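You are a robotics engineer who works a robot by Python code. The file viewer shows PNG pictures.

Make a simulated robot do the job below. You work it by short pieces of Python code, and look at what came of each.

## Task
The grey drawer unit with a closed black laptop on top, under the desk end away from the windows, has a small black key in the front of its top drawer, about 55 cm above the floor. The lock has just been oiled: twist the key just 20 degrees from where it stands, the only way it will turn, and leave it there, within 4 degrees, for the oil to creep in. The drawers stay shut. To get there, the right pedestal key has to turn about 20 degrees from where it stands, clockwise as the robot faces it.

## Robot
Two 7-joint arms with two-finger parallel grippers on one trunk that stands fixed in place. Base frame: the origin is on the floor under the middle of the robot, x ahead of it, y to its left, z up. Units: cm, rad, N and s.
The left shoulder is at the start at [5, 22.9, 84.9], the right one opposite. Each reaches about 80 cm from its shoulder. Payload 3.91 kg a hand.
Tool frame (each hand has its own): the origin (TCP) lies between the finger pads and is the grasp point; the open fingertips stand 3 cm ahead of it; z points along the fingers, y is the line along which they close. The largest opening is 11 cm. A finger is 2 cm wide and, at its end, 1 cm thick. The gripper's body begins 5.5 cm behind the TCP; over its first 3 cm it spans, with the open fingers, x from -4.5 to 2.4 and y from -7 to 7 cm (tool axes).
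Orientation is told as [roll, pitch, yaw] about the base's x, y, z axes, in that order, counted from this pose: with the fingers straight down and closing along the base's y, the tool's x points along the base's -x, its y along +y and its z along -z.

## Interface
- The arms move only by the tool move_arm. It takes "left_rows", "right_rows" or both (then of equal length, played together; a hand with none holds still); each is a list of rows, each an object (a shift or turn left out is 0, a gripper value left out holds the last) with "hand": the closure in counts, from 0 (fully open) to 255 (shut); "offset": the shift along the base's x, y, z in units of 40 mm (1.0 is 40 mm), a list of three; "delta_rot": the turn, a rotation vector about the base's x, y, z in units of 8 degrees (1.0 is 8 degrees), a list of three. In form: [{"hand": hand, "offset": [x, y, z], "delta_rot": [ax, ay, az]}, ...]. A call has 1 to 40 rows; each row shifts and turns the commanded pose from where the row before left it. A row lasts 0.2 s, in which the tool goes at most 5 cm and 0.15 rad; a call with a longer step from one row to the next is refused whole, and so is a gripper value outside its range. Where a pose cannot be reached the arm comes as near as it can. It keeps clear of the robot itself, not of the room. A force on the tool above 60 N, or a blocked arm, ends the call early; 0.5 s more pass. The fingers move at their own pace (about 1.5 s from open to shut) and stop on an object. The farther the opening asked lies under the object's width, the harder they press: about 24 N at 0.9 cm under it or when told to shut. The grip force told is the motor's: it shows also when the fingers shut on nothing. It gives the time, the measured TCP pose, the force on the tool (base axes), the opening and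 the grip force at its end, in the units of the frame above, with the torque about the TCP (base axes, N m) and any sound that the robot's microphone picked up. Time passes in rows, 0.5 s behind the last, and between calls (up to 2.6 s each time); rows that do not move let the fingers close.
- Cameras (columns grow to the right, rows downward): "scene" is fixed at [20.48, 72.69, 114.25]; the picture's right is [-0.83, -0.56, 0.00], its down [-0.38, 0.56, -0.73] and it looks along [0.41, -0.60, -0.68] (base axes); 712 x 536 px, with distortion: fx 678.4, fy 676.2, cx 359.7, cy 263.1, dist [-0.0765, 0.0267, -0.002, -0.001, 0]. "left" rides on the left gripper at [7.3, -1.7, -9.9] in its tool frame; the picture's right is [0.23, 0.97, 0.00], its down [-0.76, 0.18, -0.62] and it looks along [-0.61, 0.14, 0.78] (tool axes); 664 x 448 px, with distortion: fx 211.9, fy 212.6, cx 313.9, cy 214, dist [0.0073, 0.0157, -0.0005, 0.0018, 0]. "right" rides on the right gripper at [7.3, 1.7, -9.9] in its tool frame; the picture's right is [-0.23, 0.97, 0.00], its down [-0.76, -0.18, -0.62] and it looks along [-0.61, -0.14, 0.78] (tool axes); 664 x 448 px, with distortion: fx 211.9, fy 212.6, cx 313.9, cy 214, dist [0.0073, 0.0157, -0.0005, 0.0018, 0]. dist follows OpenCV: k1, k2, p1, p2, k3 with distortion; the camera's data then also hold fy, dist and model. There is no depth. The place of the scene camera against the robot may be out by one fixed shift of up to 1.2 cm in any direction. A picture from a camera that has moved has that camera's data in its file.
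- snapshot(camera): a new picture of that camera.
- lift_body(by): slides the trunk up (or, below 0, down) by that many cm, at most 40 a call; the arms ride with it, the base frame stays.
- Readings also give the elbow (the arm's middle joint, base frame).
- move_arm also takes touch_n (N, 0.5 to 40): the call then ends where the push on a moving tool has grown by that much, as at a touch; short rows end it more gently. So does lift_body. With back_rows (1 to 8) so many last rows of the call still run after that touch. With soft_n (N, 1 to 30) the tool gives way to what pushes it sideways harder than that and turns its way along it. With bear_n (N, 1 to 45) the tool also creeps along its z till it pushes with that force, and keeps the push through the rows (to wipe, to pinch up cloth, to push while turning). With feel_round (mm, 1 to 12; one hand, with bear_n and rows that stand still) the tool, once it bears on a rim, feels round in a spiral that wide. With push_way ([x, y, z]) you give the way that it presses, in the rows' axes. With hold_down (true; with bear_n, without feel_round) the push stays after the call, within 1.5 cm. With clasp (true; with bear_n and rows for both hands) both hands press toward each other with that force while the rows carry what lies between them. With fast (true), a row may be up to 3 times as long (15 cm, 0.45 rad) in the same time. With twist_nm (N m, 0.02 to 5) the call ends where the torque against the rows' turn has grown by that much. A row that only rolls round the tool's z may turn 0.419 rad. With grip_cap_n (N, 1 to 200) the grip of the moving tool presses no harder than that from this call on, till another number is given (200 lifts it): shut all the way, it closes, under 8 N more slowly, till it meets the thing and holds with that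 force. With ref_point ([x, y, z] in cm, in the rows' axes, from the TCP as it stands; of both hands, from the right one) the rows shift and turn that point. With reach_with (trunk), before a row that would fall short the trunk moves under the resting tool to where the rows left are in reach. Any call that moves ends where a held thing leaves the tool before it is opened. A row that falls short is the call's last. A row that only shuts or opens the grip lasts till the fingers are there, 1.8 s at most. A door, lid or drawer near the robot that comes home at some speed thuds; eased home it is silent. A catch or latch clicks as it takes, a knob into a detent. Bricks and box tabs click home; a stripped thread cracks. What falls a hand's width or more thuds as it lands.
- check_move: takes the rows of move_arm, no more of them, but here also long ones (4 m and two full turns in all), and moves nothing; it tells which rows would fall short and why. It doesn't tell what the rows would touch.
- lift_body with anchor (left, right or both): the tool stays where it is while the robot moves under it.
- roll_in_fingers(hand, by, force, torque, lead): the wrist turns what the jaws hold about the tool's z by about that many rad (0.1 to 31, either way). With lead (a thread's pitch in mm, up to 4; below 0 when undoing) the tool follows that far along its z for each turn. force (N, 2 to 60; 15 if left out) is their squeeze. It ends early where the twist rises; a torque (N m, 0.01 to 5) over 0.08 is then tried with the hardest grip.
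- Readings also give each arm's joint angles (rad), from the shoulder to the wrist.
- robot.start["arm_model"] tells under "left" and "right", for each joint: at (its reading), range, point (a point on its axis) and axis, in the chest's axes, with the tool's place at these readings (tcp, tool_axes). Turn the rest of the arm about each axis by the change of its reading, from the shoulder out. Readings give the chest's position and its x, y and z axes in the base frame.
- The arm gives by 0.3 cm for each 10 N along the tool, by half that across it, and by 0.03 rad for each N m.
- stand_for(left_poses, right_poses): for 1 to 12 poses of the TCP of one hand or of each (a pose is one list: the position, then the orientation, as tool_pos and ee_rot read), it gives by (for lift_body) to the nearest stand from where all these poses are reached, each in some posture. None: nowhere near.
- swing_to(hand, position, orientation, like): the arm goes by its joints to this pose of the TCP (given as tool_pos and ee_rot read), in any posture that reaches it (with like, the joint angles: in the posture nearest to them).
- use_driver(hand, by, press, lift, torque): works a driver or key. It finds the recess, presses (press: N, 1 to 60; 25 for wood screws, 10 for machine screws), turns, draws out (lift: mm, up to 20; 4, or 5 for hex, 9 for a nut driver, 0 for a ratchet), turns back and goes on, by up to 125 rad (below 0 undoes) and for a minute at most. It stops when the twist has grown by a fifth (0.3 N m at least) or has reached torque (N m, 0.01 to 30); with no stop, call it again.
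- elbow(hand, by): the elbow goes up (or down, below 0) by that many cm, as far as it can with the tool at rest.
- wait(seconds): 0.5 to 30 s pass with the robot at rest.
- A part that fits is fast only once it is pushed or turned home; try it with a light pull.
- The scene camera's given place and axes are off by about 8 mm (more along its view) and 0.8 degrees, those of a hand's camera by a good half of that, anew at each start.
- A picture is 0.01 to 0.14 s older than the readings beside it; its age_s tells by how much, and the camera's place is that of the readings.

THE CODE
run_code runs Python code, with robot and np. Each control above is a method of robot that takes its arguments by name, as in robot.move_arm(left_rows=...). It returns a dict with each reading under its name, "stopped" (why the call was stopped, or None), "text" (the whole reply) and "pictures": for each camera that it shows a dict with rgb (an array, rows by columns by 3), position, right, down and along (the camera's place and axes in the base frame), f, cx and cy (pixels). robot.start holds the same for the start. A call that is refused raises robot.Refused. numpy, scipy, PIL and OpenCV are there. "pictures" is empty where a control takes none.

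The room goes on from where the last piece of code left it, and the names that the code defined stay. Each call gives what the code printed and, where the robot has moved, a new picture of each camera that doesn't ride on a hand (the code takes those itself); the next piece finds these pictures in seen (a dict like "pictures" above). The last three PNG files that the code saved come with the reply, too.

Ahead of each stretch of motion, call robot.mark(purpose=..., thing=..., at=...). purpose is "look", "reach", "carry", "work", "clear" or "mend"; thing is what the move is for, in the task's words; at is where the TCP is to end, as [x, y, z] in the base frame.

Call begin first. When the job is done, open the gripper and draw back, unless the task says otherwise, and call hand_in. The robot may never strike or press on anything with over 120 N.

Request:
begin()

```text
The code runs in /workdir/runs/start0.
t: 0.0
left_tool_pos: [28.65, 37.31, 69.85]
left_ee_rot: [0.0, 0.001, 0.001]
left_force: [-0.2, -0.1, 0.8]
left_torque: [0.01, 0.0, 0.01]
left_grip_width: 10.99
left_gripper_force: 0.1
left_joint angles: [0.452, 1.843, -0.428, 2.321, 1.777, -1.433, 0.62]
left_elbow: [3.29, 52.88, 92.38]
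right_tool_pos: [41.59, 2.43, 71.32]
right_ee_rot: [0.003, -0.001, 0.0]
right_force: [0.2, 0.3, -0.4]
right_torque: [0.0, -0.02, -0.02]
right_grip_width: 11.0
right_gripper_force: 0.0
right_joint angles: [1.749, 0.195, -1.606, 1.627, -1.396, 1.562, -1.714]
right_elbow: [35.17, -27.35, 90.3]
trunk travel left (down, up): [-6.9, 43.4]
chest position: [0.05, -0.02, 84.97]
chest axes: [[1.0, 0.0, 0.0], [0.0, 1.0, 0.0], [0.0, 0.0, 1.0]]
at 0 s; pictures: scene
```

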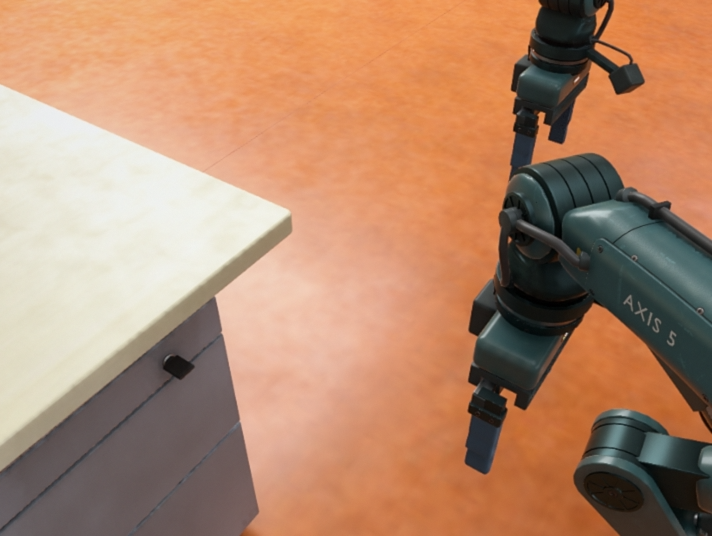

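```python
from PIL import Image
import cv2, json
print(robot.start.keys())
print(robot.start["arm_model"])
P={}
for c in ["scene","left","right"]:
    r=robot.snapshot(camera=c)
    p=r["pictures"][c]; P[c]=p
    print(c,{k:v for k,v in p.items() if k!="rgb"})
    Image.fromarray(p["rgb"]).save(c+"0.png")
im=Image.fromarray(P["scene"]["rgb"]).crop((130,320,230,410)).resize((1000,900),Image.BICUBIC); im.save("crop.png")
```

```text
dict_keys(['stopped', 'text', 't', 'left_tool_pos', 'left_ee_rot', 'left_force', 'left_torque', 'left_grip_width', 'left_gripper_force', 'left_joint angles', 'left_elbow', 'right_tool_pos', 'right_ee_rot', 'right_force', 'right_torque', 'right_grip_width', 'right_gripper_force', 'right_joint angles', 'right_elbow', 'trunk travel left (down, up)', 'chest position', 'chest axes', 'pictures', 'arm_model'])
{'left': {'at': [0.45256, 1.84324, -0.42795, 2.32094, 1.77709, -1.43361, 0.61872], 'range': [[-1.15192, 2.96706], [-0.40143, 2.56563], [-2.56563, 2.56563], [0.03491, 2.51327], [-2.86234, 2.86234], [-2.00713, 2.00713], [-3.00197, 3.00197]], 'point': [[5.0, 16.46, 0.0], [5.0, 22.9, 0.0], [3.91, 31.86, 2.25], [3.34, 52.98, 7.58], [12.26, 49.02, 6.67], [28.72, 37.29, 3.88], [28.72, 37.3, -1.62]], 'axis': [[0.0, -1.0, 0.0], [0.8993, 0.0, 0.4373], [0.1176, -0.9631, -0.242], [0.01, 0.2448, -0.9695], [-0.8067, 0.5749, 0.1369], [-0.5804, -0.8143, -0.0003], [-0.0001, -0.0003, 1.0]], 'slides': [False, False, False, False, False, False, False], 'tcp': [28.72, 37.3, -15.12], 'tool_axes': [[-1.0, 0.0005, -0.0001], [0.0005, 1.0, 0.0003], [0.0001, 0.0003, -1.0]]}, 'right': {'at': [1.74934, 0.19635, -1.60535, 1.62665, -1.39557, 1.56172, -1.71444], 'range': [[-1.15192, 2.96706], [-0.40143, 2.56563], [-2.56563, 2.56563], [0.03491, 2.51327], [-2.86234, 2.86234], [-2.00713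, 2.00713], [-3.00197, 3.00197]], 'point': [[5.0, -16.46, 0.0], [5.0, -22.9, 0.0], [13.98, -24.71, 1.62], [35.32, -26.99, 5.4], [38.65, -17.77, 5.66], [41.58, 2.42, 5.48], [41.58, 2.42, -0.02]], 'axis': [[0.0, -1.0, 0.0], [0.1776, 0.0, -0.9841], [0.9652, -0.1951, 0.1742], [-0.1709, 0.0339, 0.9847], [0.1438, 0.9896, -0.0092], [-0.9896, 0.1438, 0.0003], [-0.0003, 0.0, -1.0]], 'slides': [False, False, False, False, False, False, False], 'tcp': [41.57, 2.42, -13.52], 'tool_axes': [[-1.0, 0.0006, 0.0003], [0.0006, 1.0, 0.0], [-0.0003, 0.0, -1.0]]}}
scene {'position': array([ 20.48,  72.69, 114.25]), 'right': array([-0.8263, -0.5633,  0.    ]), 'down': array([-0.3842,  0.5636, -0.7313]), 'along': array([ 0.4119, -0.6042, -0.6821]), 'f': 678.4, 'cx': 359.7, 'cy': 263.1, 'fy': 676.2, 'dist': array([-0.0765,  0.0267, -0.002 , -0.001 ,  0.    ]), 'model': 'radial', 'age_s': 0.025}
left {'position': array([21.39, 35.65, 79.53]), 'right': array([-0.2273,  0.9739,  0.0019]), 'down': array([0.7613, 0.1765, 0.6238]), 'along': array([ 0.6071,  0.1432, -0.7816]), 'f': 211.9, 'cx': 313.9, 'cy': 214.0, 'fy': 212.6, 'dist': array([ 0.0073,  0.0157, -0.0005,  0.0018,  0.    ]), 'model': 'radial', 'age_s': 0.043}
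right {'position': array([34.27,  4.18, 81.17]), 'right': array([0.2277, 0.9737, 0.0014]), 'down': array([ 0.7612, -0.1788,  0.6234]), 'along': array([ 0.6073, -0.1409, -0.7818]), 'f': 211.9, 'cx': 313.9, 'cy': 214.0, 'fy': 212.6, 'dist': array([ 0.0073,  0.0157, -0.0005,  0.0018,  0.    ]), 'model': 'radial', 'age_s': 0.023}
at 0 s; pictures: left0.png, right0.png, crop.png
```

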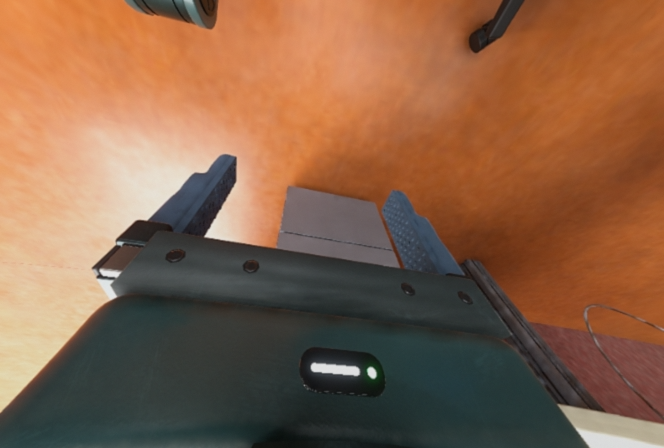

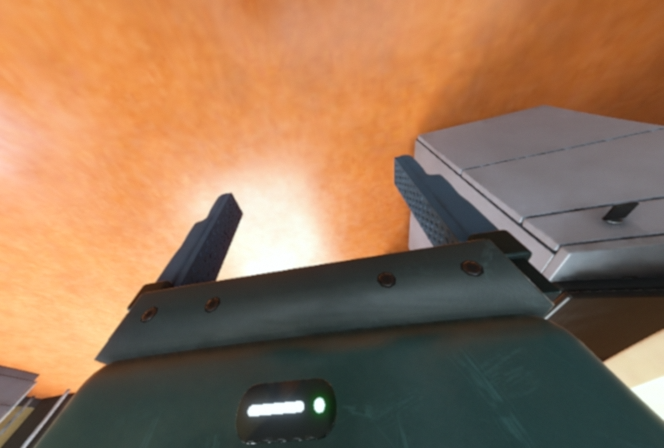

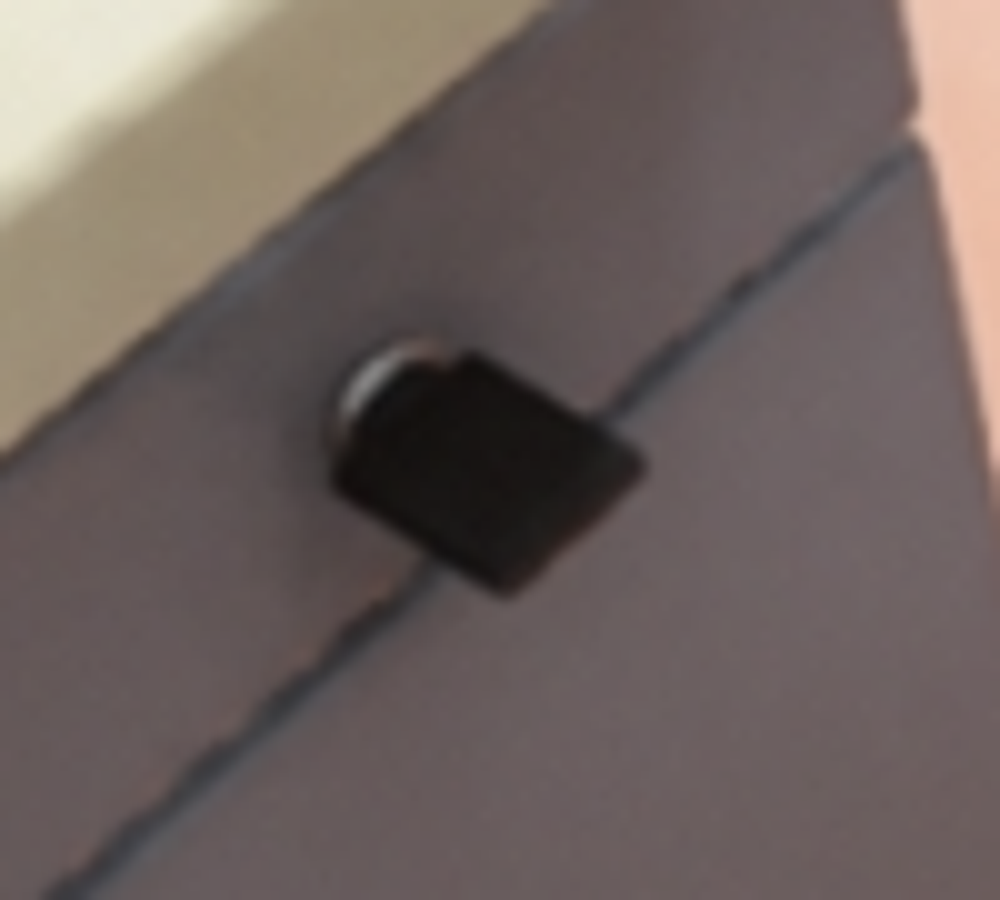

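```python
def crop(p,box,s,name,gamma=1.0):
    a=(255*(p["rgb"]/255.)**gamma).astype(np.uint8)
    Image.fromarray(a).crop(box).resize(((box[2]-box[0])*s,(box[3]-box[1])*s),Image.BICUBIC).save(name)
crop(P["right"],(590,185,650,240),16,"c1.png",0.6)
crop(P["scene"],(150,340,210,395),16,"c2.png",0.5)
crop(P["right"],(384,80,664,448),3,"c3.png",0.7)
def ray(p,u,v):
    K=np.array([[p["f"],0,p["cx"]],[0,p["fy"],p["cy"]],[0,0,1.]])
    x,y=cv2.undistortPoints(np.array([[[u,v]]],float),K,np.array(p["dist"],float))[0,0]
    d=p["right"]*x+p["down"]*y+p["along"]
    return np.array(p["position"],float),d/np.linalg.norm(d)
def proj(p,X):
    K=np.array([[p["f"],0,p["cx"]],[0,p["fy"],p["cy"]],[0,0,1.]])
    R=np.array([p["right"],p["down"],p["along"]])
    Y=(np.atleast_2d(X)-p["position"])@R.T
    return cv2.projectPoints(Y.astype(float),np.zeros(3),np.zeros(3),K,np.array(p["dist"],float))[0][:,0]
def tri(*rs):
    A=sum(np.eye(3)-np.outer(d,d) for o,d in rs); b=sum((np.eye(3)-np.outer(d,d))@o for o,d in rs)
    X=np.linalg.solve(A,b)
    return X.round(2),[round(float(np.linalg.norm(np.cross(X-o,d))),2) for o,d in rs]
def hit(r,ax,val):
    o,d=r; return (o+d*(val-o[ax])/d[ax]).round(2)
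print(tri(ray(P["scene"],179,367),ray(P["right"],620,212)))
print("floor corners",hit(ray(P["left"],288,186),2,2),hit(ray(P["left"],376,203),2,2),hit(ray(P["right"],417,137),2,2),hit(ray(P["right"],547,106),2,2))
print(tri(ray(P["left"],288,186),ray(P["right"],417,137),ray(P["scene"],258,512)))
print(tri(ray(P["left"],376,203),ray(P["right"],547,106)))
print(tri(ray(P["scene"],221.5,332.5),ray(P["right"],524,218)))
```

```text
(array([64.94, 44.57, 53.78]), [0.68, 0.68])
floor corners [69.37 35.73  2.  ] [69.19 75.58  2.  ] [69.2  35.16  2.  ] [69.09 75.14  2.  ]
(array([68.86, 35.7 ,  1.09]), [0.91, 0.73, 1.6])
(array([69.51, 75.88,  1.28]), [0.11, 0.11])
(array([67.08, 35.89, 50.24]), [0.73, 0.73])
at 0 s; pictures: c1.png, c2.png, c3.png
```

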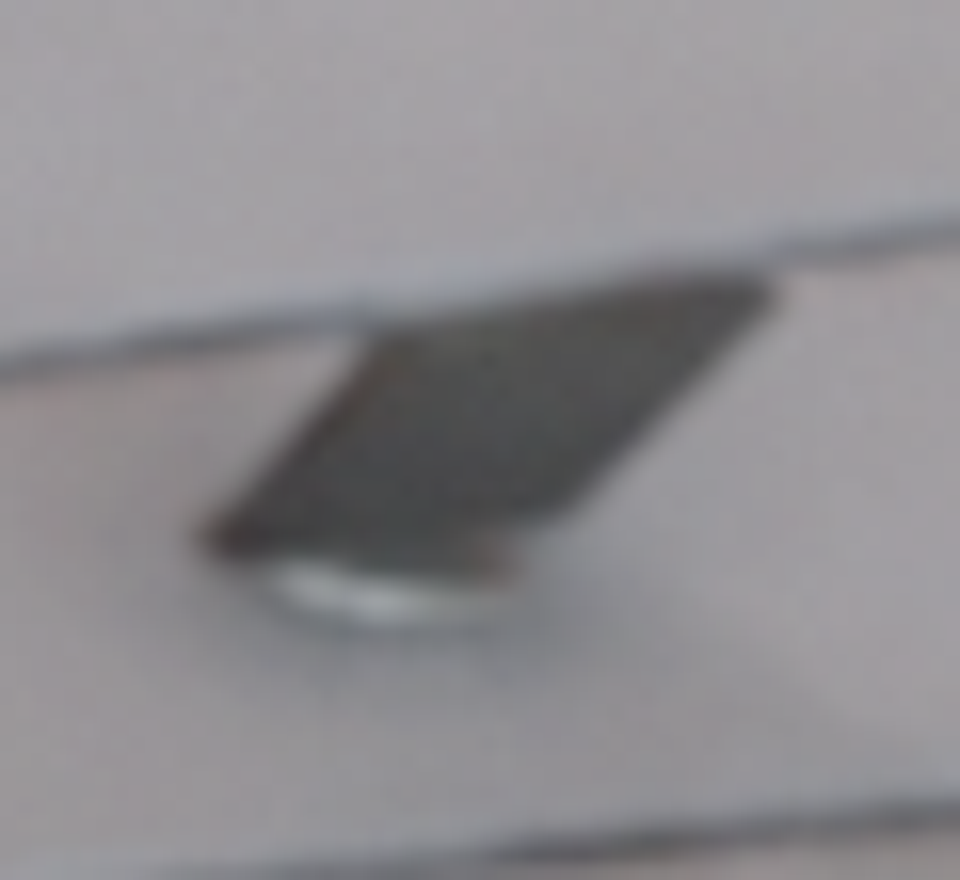

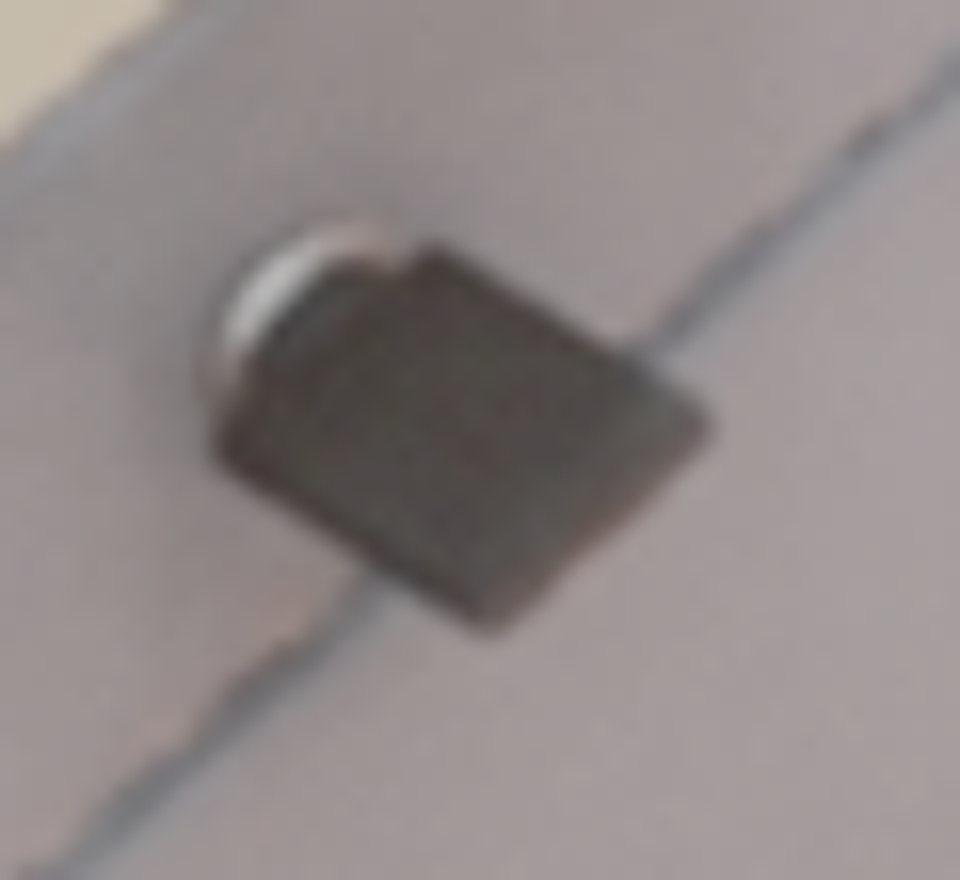

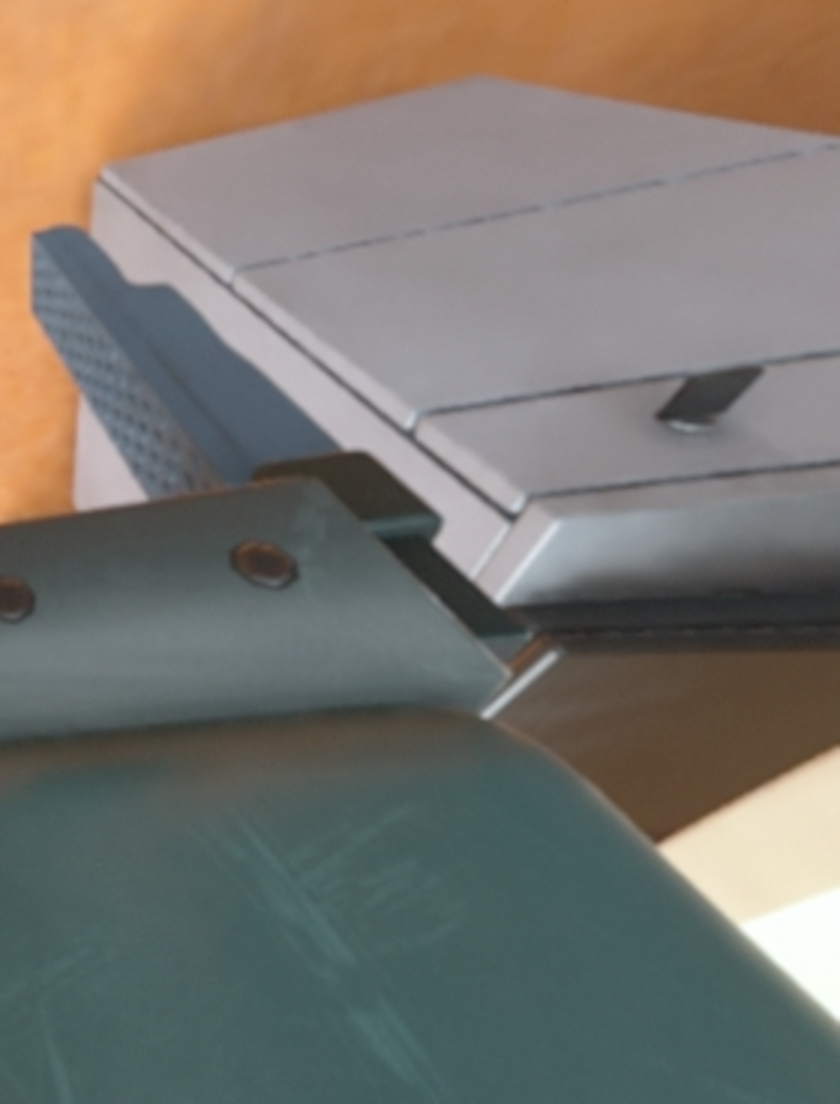

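```python
S=lambda u,v:ray(P["scene"],150+u/16-.5,340+v/16-.5)
Rr=lambda u,v:ray(P["right"],590+u/16-.5,185+v/16-.5)
for n,a,b in [("in lo",(435,245),(195,540)),("out lo",(712,420),(385,325)),("out hi",(490,635),(780,280)),("in hi",(215,445),(560,520))]:
    print(n,tri(S(*a),Rr(*b)), hit(S(*a),2,54.5),hit(Rr(*b),2,54.5))
for z in (72,74,76):
    print("desk",z,hit(ray(P["scene"],291,212),2,z),hit(ray(P["scene"],0,444),2,z),hit(ray(P["scene"],0,85),2,z), hit(ray(P["right"],384+745/3,80+922/3),2,z),hit(ray(P["right"],384+839/3,80+888/3),2,z))
print("seam scene",[hit(ray(P["scene"],u,v),2,50.5) for u,v in [(221.5,333),(135,410),(0,530)]])
print("seam right",[hit(ray(P["right"],384+u/3,80+v/3),2,50.5) for u,v in [(420,412),(839,352)]])
from scipy.spatial.transform import Rotation as Ro
R0=np.diag([-1.,1,-1])
def rpy(R): return Ro.from_matrix(R@R0.T).as_euler("xyz")
def mat(e): return Ro.from_euler("xyz",e).as_matrix()@R0
def toolR(camdir,roll=0):
    z=np.array([1.,0,0]); x=np.array(camdir,float); y=np.cross(z,x)
    return Ro.from_rotvec([np.radians(roll),0,0]).as_matrix()@np.array([x,y,z]).T
def rows_to(p0,Ra,p1,Rb,n,hand=None):
    rv=Ro.from_matrix(Rb@Ra.T).as_rotvec()
    out=[]
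    for i in range(n):
        r={"offset":list((np.array(p1)-p0)/4/n),"delta_rot":list(np.degrees(rv)/8/n)}
        if hand is not None: r["hand"]=hand
        out.append(r)
    return out
p0=np.array(robot.start["left_tool_pos"]);Ra=mat(robot.start["left_ee_rot"])
for cd in ([0,1,0],[0,-1,0]):
    Rb=toolR(cd);Rc=toolR(cd,20)
    print(cd,rpy(Rb),np.degrees(Ro.from_matrix(Rb@Ra.T).magnitude()))
    rows=rows_to(p0,Ra,[55,44.6,54.3],Rb,20)+rows_to([55,44.6,54.3],Rb,[63.5,44.6,54.3],Rb,4)+rows_to([63.5,44.6,54.3],Rb,[63.5,44.6,54.3],Rc,4)
    print(robot.check_move(left_rows=rows))
    print(robot.stand_for(left_poses=[[55,44.6,54.3,*rpy(Rb)],[63.5,44.6,54.3,*rpy(Rb)],[63.5,44.6,54.3,*rpy(Rc)]])["text"])
```

```text
in lo (array([66.37, 43.42, 53.57]), [0.49, 0.49]) [65.07 44.1  54.5 ] [66.01 42.46 54.5 ]
out lo (array([63.64, 43.43, 53.56]), [0.54, 0.54]) [62.34 44.12 54.5 ] [63.38 42.46 54.5 ]
out hi (array([63.53, 45.76, 53.7 ]), [0.58, 0.58]) [62.27 46.36 54.5 ] [63.5  44.99 54.5 ]
in hi (array([66.29, 45.7 , 53.81]), [0.6, 0.6]) [65.05 46.28 54.5 ] [66.38 45.13 54.5 ]
desk 72 [55.84 32.94 72.  ] [56.6  65.84 72.  ] [104.25  33.51  72.  ] [76.34 33.91 72.  ] [71.4  33.72 72.  ]
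desk 74 [54.17 34.82 74.  ] [54.89 66.17 74.  ] [100.28  35.37  74.  ] [67.16 27.42 74.  ] [63.3  27.28 74.  ]
desk 76 [52.5 36.7 76. ] [53.18 66.49 76.  ] [96.32 37.22 76.  ] [57.99 20.94 76.  ] [55.2  20.84 76.  ]
seam scene [array([65.97, 36.49, 50.5 ]), array([66.16, 50.66, 50.5 ]), array([66.42, 68.37, 50.5 ])]
seam right [array([67.68, 35.92, 50.5 ]), array([67.58, 53.62, 50.5 ])]
[0, 1, 0] [ 1.57079633  0.         -1.57079633] 120.06618150590923
{'stopped': None, 'text': 'every row is in reach', 'every row is in reach': '', 'pictures': {}}
by: 0.0
[0, -1, 0] [-1.57079633  0.          1.57079633] 119.99999999999999
{'stopped': None, 'text': "left hand would fall short: row 13, 14, 15, 16, 17, 18, 19, 20, 21, 22, 23, 24 (row 13: the arm can't take that pose from this posture; short by 0.5 cm and 0.035 rad; another posture of the arm reaches the last pose; with reach_with the robot looks for a place from which the rows are in reach)", 'left hand would fall short': "row 13, 14, 15, 16, 17, 18, 19, 20, 21, 22, 23, 24 (row 13: the arm can't take that pose from this posture; short by 0.5 cm and 0.035 rad; another posture of the arm reaches the last pose; with reach_with the robot looks for a place from which the rows are in reach)", 'pictures': {}}
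by: 0.0
at 0 s; pictures: scene
```

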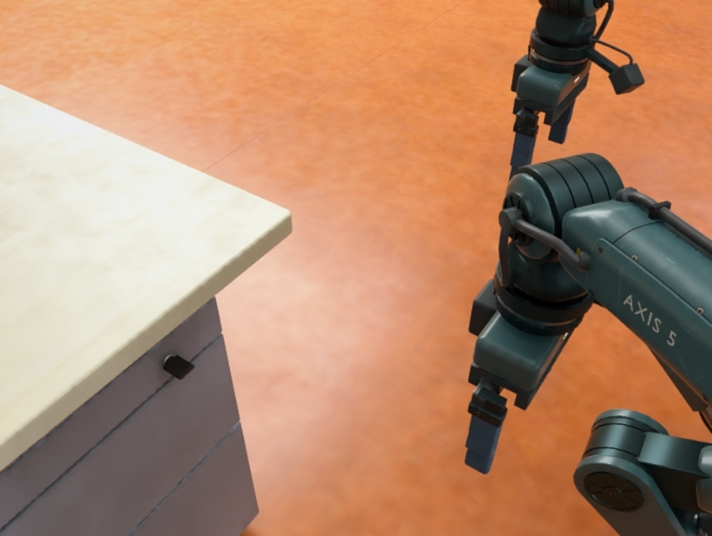

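```python
def ease_rows(p0,Ra,p1,Rb,n,hand=None,h0=None):
    rv=Ro.from_matrix(Rb@Ra.T).as_rotvec()
    w=np.minimum(1,np.minimum(np.arange(n)+1,n-np.arange(n))/max(1,n/5)); w=w/w.sum()
    out=[];s=0
    for k in w:
        s+=k
        r={"offset":[float(v) for v in (np.array(p1)-p0)/4*k],"delta_rot":[float(v) for v in np.degrees(rv)/8*k]}
        if hand is not None: r["hand"]=int(round(hand if h0 is None else h0+(hand-h0)*s))
        out.append(r)
    return out
Rb=toolR([0,1,0]); p1=np.array([56,44.4,53.9])
rows=ease_rows(p0,Ra,p1,Rb,20,174,0)
c=robot.check_move(left_rows=rows); print(c["text"])
assert "every row" in c["text"]
robot.mark(purpose="reach",thing="small black key in the top drawer",at=list(p1))
r=robot.move_arm(left_rows=rows); print(r["text"])
L1=robot.snapshot(camera="left")["pictures"]["left"]
print({k:v for k,v in L1.items() if k!="rgb"})
crop(L1,(0,0,664,448),2,"l1.png",0.8)
```

```text
every row is in reach
t: 4.2
left_tool_pos: [53.84, 44.16, 55.7]
left_ee_rot: [1.463, -0.092, -1.456]
left_force: [-0.1, 0.8, -0.4]
left_torque: [-0.02, 0.04, 0.02]
left_grip_width: 3.58
left_gripper_force: 0.0
left_joint angles: [0.059, 1.033, -0.487, 1.625, -1.037, -0.456, 0.627]
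left_elbow: [7.88, 49.03, 68.17]
right_tool_pos: [41.61, 2.33, 71.39]
right_ee_rot: [0.003, -0.001, 0.0]
right_force: [0.5, 0.1, 0.0]
right_torque: [0.01, -0.04, 0.0]
right_grip_width: 11.0
right_gripper_force: 0.1
right_joint angles: [1.751, 0.195, -1.604, 1.625, -1.395, 1.564, -1.716]
right_elbow: [35.17, -27.35, 90.3]
left joints allow a turn about the tool's z of: [3.84, -5.411]
the left forearm leant on something, up to 29 N
trunk travel left (down, up): [-7.0, 43.3]
chest position: [0.05, -0.02, 84.98]
chest axes: [[1.0, 0.0, 0.0], [0.0, 1.0, 0.0001], [0.0, -0.0001, 1.0]]
stops so far: 1
stopped in row 19 (left hand): the arm was blocked; the commanded pose is now the measured one
{'position': array([43.08, 50.2 , 54.18]), 'right': array([0.0686, 0.3254, 0.9431]), 'down': array([-0.5115, -0.8002,  0.3132]), 'along': array([ 0.8565, -0.5039,  0.1115]), 'f': 211.9, 'cx': 313.9, 'cy': 214.0, 'fy': 212.6, 'dist': array([ 0.0073,  0.0157, -0.0005,  0.0018,  0.    ]), 'model': 'radial', 'age_s': 0.027}
at 4 s; pictures: scene, l1.png
```

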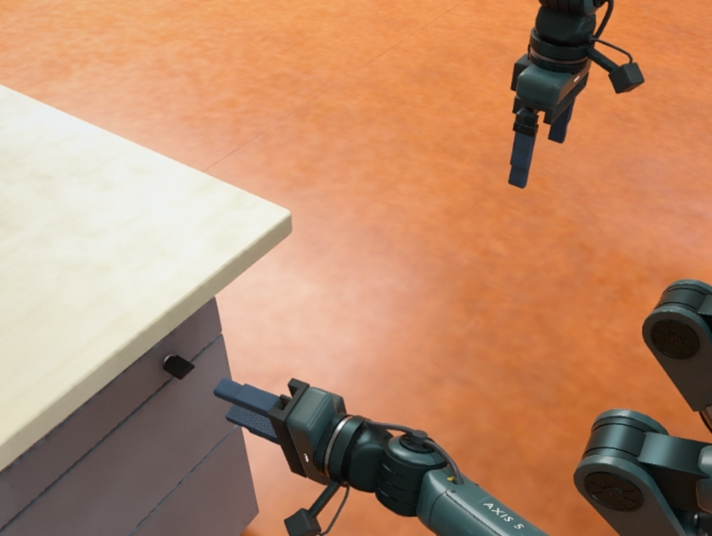

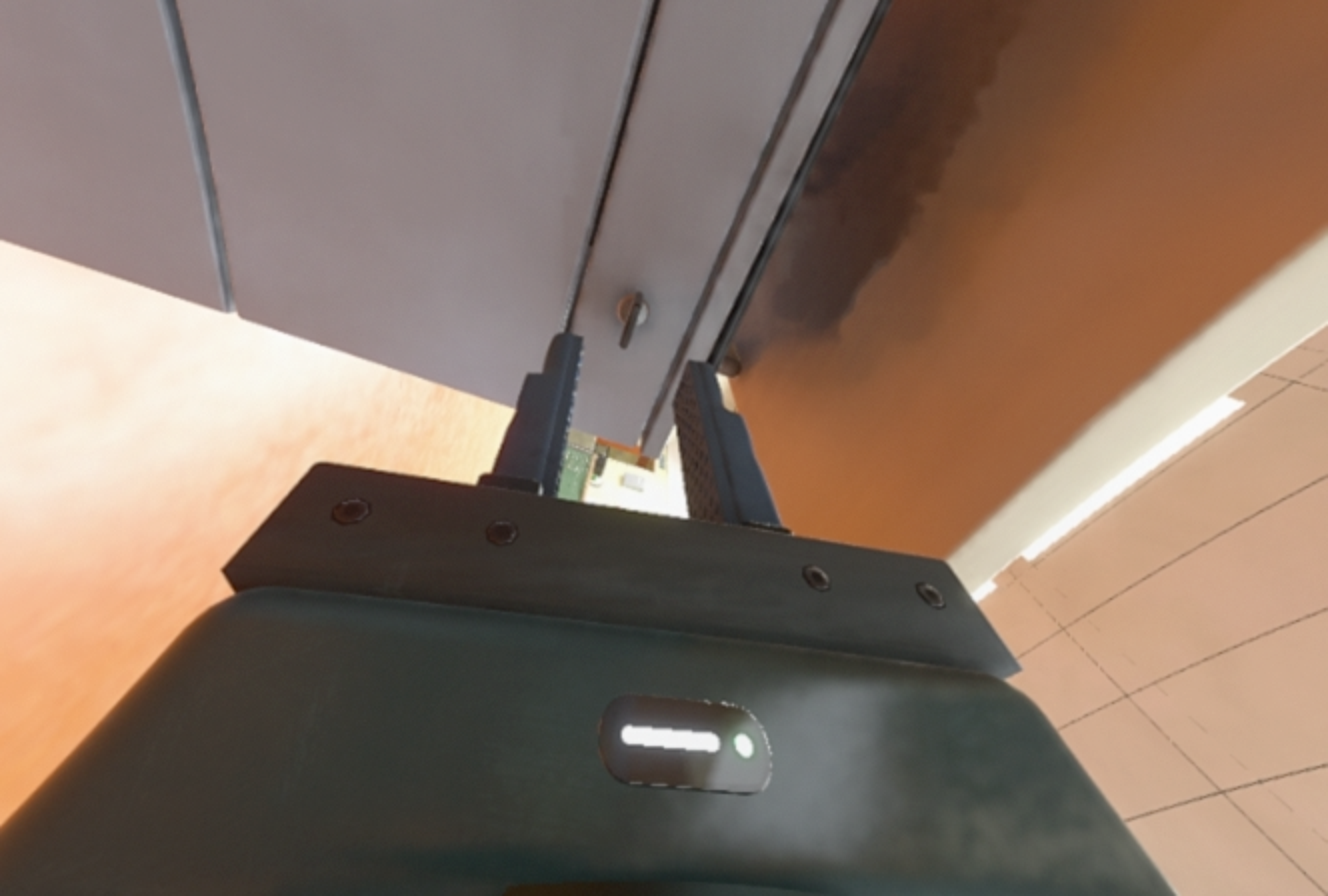

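```python
print("caster",hit(ray(P["left"],480,41),2,3),"leg",hit(ray(P["left"],495,30),2,8),hit(ray(P["left"],514,0),2,10))
for z in (50,55,60,65):
    print(z,"scene bottom edge",[hit(ray(P["scene"],u,535),2,z)[:2] for u in (300,400,500,600,711)])
    print(z,"left0 top edge",[hit(ray(P["left"],u,0),2,z)[:2] for u in (200,300,400,500,600,663)])
R1=robot.snapshot(camera="right")["pictures"]["right"]
crop(R1,(0,0,664,448),2,"r1.png",0.8)
crop(P["left"],(364,0,664,200),4,"l0c.png",0.7)
crop(L1,(296,135,336,185),20,"l1c.png",0.7)
def fk(q,side="left"):
    m=robot.start["arm_model"][side]
    pts=np.array(m["point"]+[m["tcp"]]); ax=np.array(m["axis"])
    for i in range(7):
        Rm=Ro.from_rotvec(ax[i]*(q[i]-m["at"][i])).as_matrix()
        pts[i+1:]=(pts[i+1:]-pts[i])@Rm.T+pts[i]; ax[i+1:]=ax[i+1:]@Rm.T
    return pts+np.array([0.05,-0.02,84.98])
print(fk(r["left_joint angles"]).round(1))
```

```text
caster [11.56 80.25  3.  ] leg [ 9.8  79.36  8.  ] [ 5.36 78.24 10.  ]
50 scene bottom edge [array([42.02, 51.46]), array([33.92, 45.94]), array([25.75, 40.48]), array([17.46, 35.04]), array([ 8.06, 28.98])]
50 left0 top edge [array([21.04, 24.22]), array([18.7 , 33.65]), array([16.59, 43.15]), array([14.8 , 52.47]), array([13.47, 61.26]), array([12.93, 66.36])]
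55 scene bottom edge [array([40.34, 53.11]), array([32.88, 48.03]), array([25.34, 42.99]), array([17.69, 37.97]), array([ 9.03, 32.39])]
55 left0 top edge [array([21.1 , 26.15]), array([19.16, 33.99]), array([17.4 , 41.88]), array([15.91, 49.62]), array([14.81, 56.93]), array([14.36, 61.16])]
60 scene bottom edge [array([38.66, 54.77]), array([31.83, 50.11]), array([24.93, 45.5 ]), array([17.93, 40.9 ]), array([10.  , 35.79])]
60 left0 top edge [array([21.16, 28.09]), array([19.61, 34.33]), array([18.22, 40.61]), array([17.03, 46.77]), array([16.15, 52.59]), array([15.79, 55.96])]
65 scene bottom edge [array([36.99, 56.42]), array([30.78, 52.19]), array([24.52, 48.  ]), array([18.16, 43.83]), array([10.96, 39.19])]
65 left0 top edge [array([21.22, 30.03]), array([20.07, 34.67]), array([19.03, 39.34]), array([18.15, 43.92]), array([17.49, 48.25]), array([17.23, 50.76])]
[[ 5.  16.4 85. ]
 [ 5.  22.9 85. ]
 [ 5.3 30.9 80.2]
 [ 7.8 49.  68.4]
 [16.6 48.  64.3]
 [35.  42.1 57.7]
 [40.5 42.7 57.2]
 [53.8 44.1 55.7]]
at 4 s; pictures: r1.png, l0c.png, l1c.png
```

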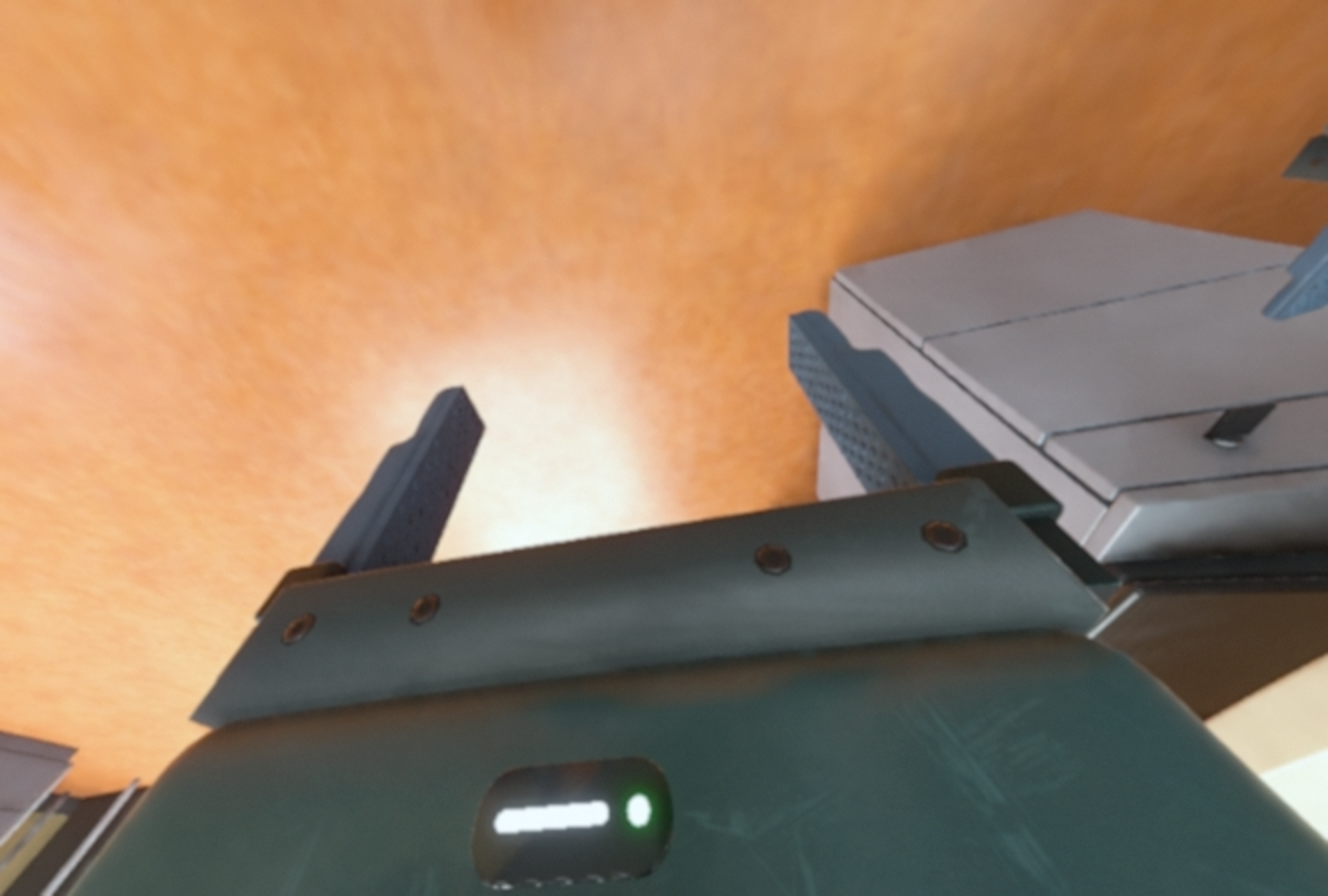

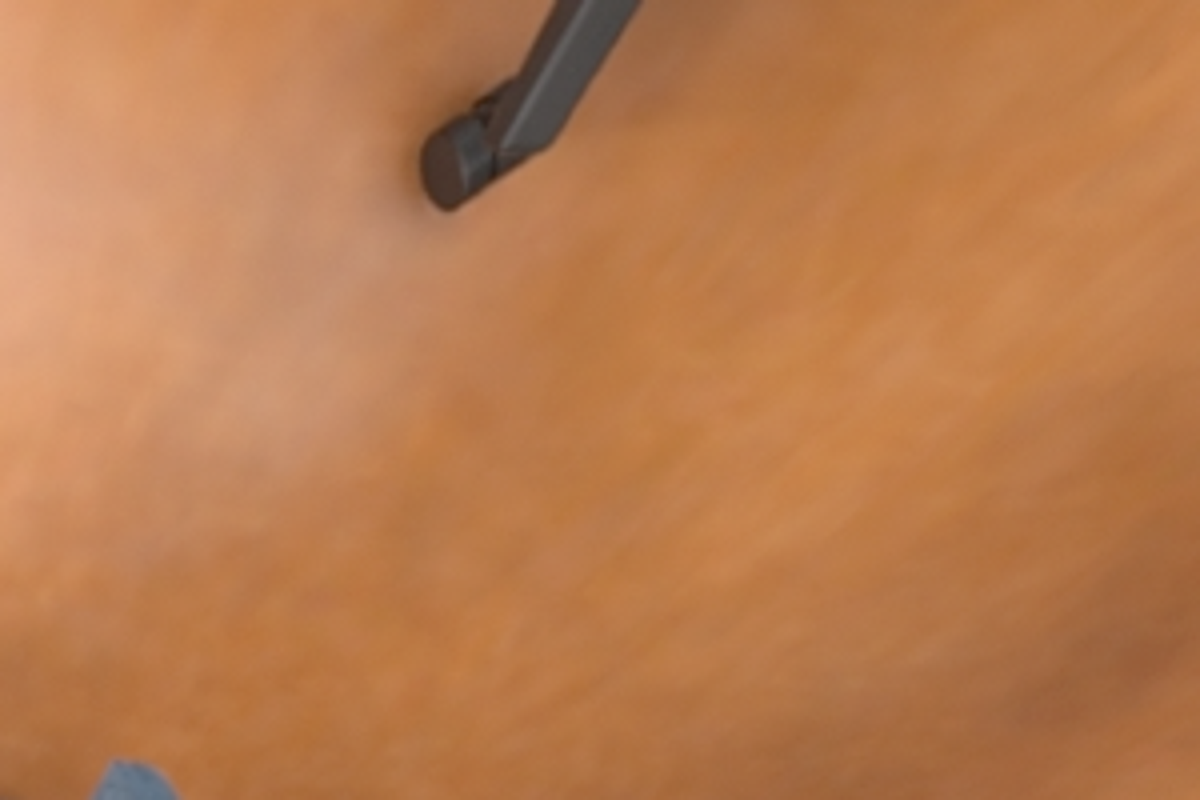

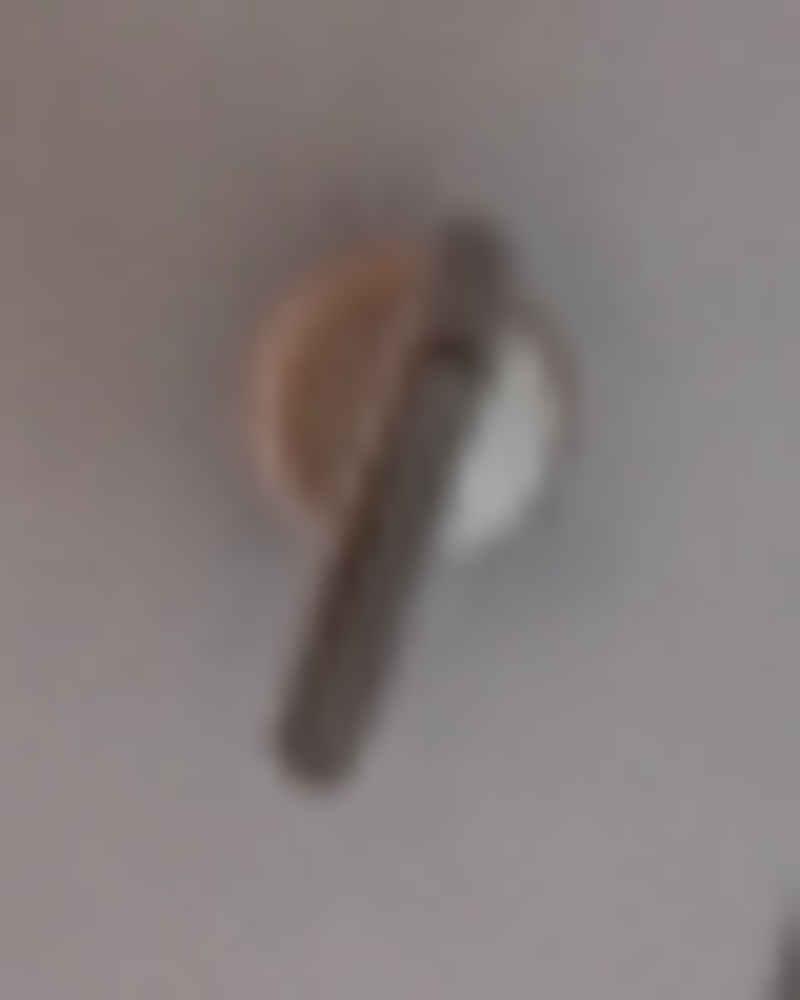

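```python
Lr=lambda u,v:ray(L1,296+u/20-.5,135+v/20-.5)
for n,a,b,c in [("out lo",(712,420),(385,325),(315,785)),("out hi",(490,635),(780,280),(452,350)),("in hi",(215,445),(560,520),(475,215))]:
    print(n,tri(S(*a),Rr(*b),Lr(*c)),tri(Rr(*b),Lr(*c)),tri(S(*a),Lr(*c)))
robot.mark(purpose="mend",thing="left forearm, off what it touched",at=list(r["left_tool_pos"]))
r=robot.elbow(hand="left",by=4); print(r["text"])
```

```text
out lo (array([63.11, 43.09, 54.4 ]), [0.96, 0.6, 0.72]) (array([63.33, 42.47, 54.81]), [0.27, 0.27]) (array([61.96, 43.73, 54.86]), [0.57, 0.57])
out hi (array([63.07, 45.37, 54.42]), [0.97, 0.57, 0.66]) (array([63.32, 44.8 , 54.82]), [0.16, 0.16]) (array([62.03, 45.84, 54.76]), [0.61, 0.61])
in hi (array([65.85, 45.33, 54.46]), [0.95, 0.55, 0.61]) (array([66.09, 44.8 , 54.85]), [0.11, 0.11]) (array([64.84, 45.75, 54.75]), [0.6, 0.6])
t: 5.3
left_tool_pos: [53.84, 44.17, 55.73]
left_ee_rot: [1.463, -0.092, -1.456]
left_force: [0.4, -0.3, -0.1]
left_torque: [-0.04, 0.01, -0.01]
left_grip_width: 3.58
left_gripper_force: 0.0
left_joint angles: [0.279, 1.159, -0.843, 1.623, -1.033, -0.602, 0.799]
left_elbow: [9.91, 50.69, 72.21]
right_tool_pos: [41.61, 2.33, 71.38]
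right_ee_rot: [0.003, -0.001, 0.0]
right_force: [0.4, 0.1, -0.8]
right_torque: [-0.02, -0.02, 0.0]
right_grip_width: 11.0
right_gripper_force: 0.0
right_joint angles: [1.749, 0.195, -1.606, 1.625, -1.396, 1.562, -1.716]
right_elbow: [35.27, -27.21, 90.39]
trunk travel left (down, up): [-7.0, 43.3]
chest position: [-0.05, -0.01, 84.97]
chest axes: [[1.0, 0.0, 0.0], [0.0, 1.0, 0.0], [0.0, 0.0, 1.0]]
stops so far: 1
at 5 s; pictures: scene
```

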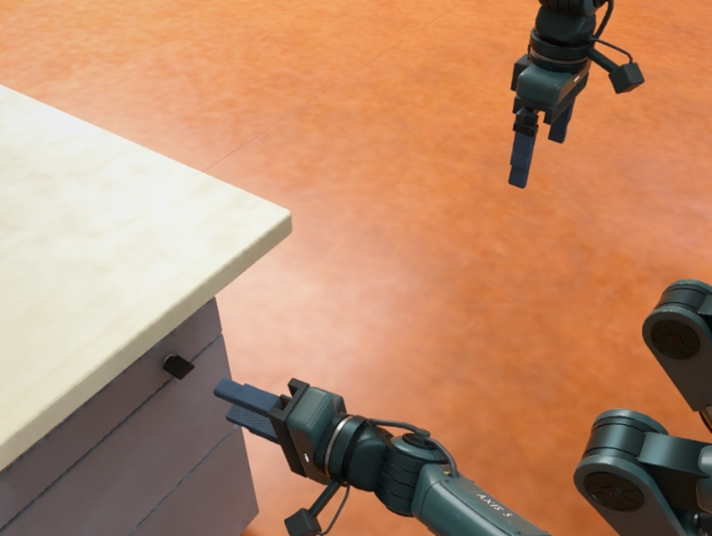

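```python
pc=np.array(r["left_tool_pos"]);Rc=mat(r["left_ee_rot"])
p2=np.array([59.5,43.8,54.8])
rows=ease_rows(pc,Rc,p2,Rb,7)
c=robot.check_move(left_rows=rows); print(c["text"])
assert "every row" in c["text"]
robot.mark(purpose="reach",thing="small black key in the top drawer",at=list(p2))
r=robot.move_arm(left_rows=rows); print(r["text"])
L2=robot.snapshot(camera="left")["pictures"]["left"]
R2=robot.snapshot(camera="right")["pictures"]["right"]
print({k:v for k,v in L2.items() if k!="rgb"})
crop(L2,(0,0,664,448),2,"l2.png",0.8)
crop(L2,(270,115,370,215),10,"l2c.png",0.7)
crop(R2,(584,160,664,240),12,"r2c.png",0.7)
```

```text
every row is in reach
t: 7.1
left_tool_pos: [59.41, 43.71, 54.79]
left_ee_rot: [1.565, 0.0, -1.571]
left_force: [-0.7, -0.2, -0.1]
left_torque: [0.03, -0.01, 0.0]
left_grip_width: 3.58
left_gripper_force: 0.1
left_joint angles: [0.454, 0.984, -0.908, 1.304, -1.543, -0.501, 1.141]
left_elbow: [14.29, 47.88, 68.62]
right_tool_pos: [41.61, 2.33, 71.39]
right_ee_rot: [0.003, -0.001, 0.0]
right_force: [-0.1, -0.1, 0.6]
right_torque: [-0.01, -0.06, -0.02]
right_grip_width: 11.0
right_gripper_force: 0.1
right_joint angles: [1.749, 0.197, -1.606, 1.625, -1.396, 1.562, -1.716]
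right_elbow: [35.27, -27.21, 90.39]
left joints allow a turn about the tool's z of: [4.189, -1.745]
trunk travel left (down, up): [-7.0, 43.3]
chest position: [-0.05, -0.01, 84.96]
chest axes: [[1.0, 0.0, 0.0], [0.0, 1.0, 0.0], [0.0, 0.0, 1.0]]
stops so far: 1
{'position': array([49.48, 51.06, 53.14]), 'right': array([0.0044, 0.2275, 0.9738]), 'down': array([-0.6209, -0.7627,  0.181 ]), 'along': array([ 0.7839, -0.6053,  0.1378]), 'f': 211.9, 'cx': 313.9, 'cy': 214.0, 'fy': 212.6, 'dist': array([ 0.0073,  0.0157, -0.0005,  0.0018,  0.    ]), 'model': 'radial', 'age_s': 0.042}
at 7 s; pictures: scene, l2.png, l2c.png, r2c.png
```

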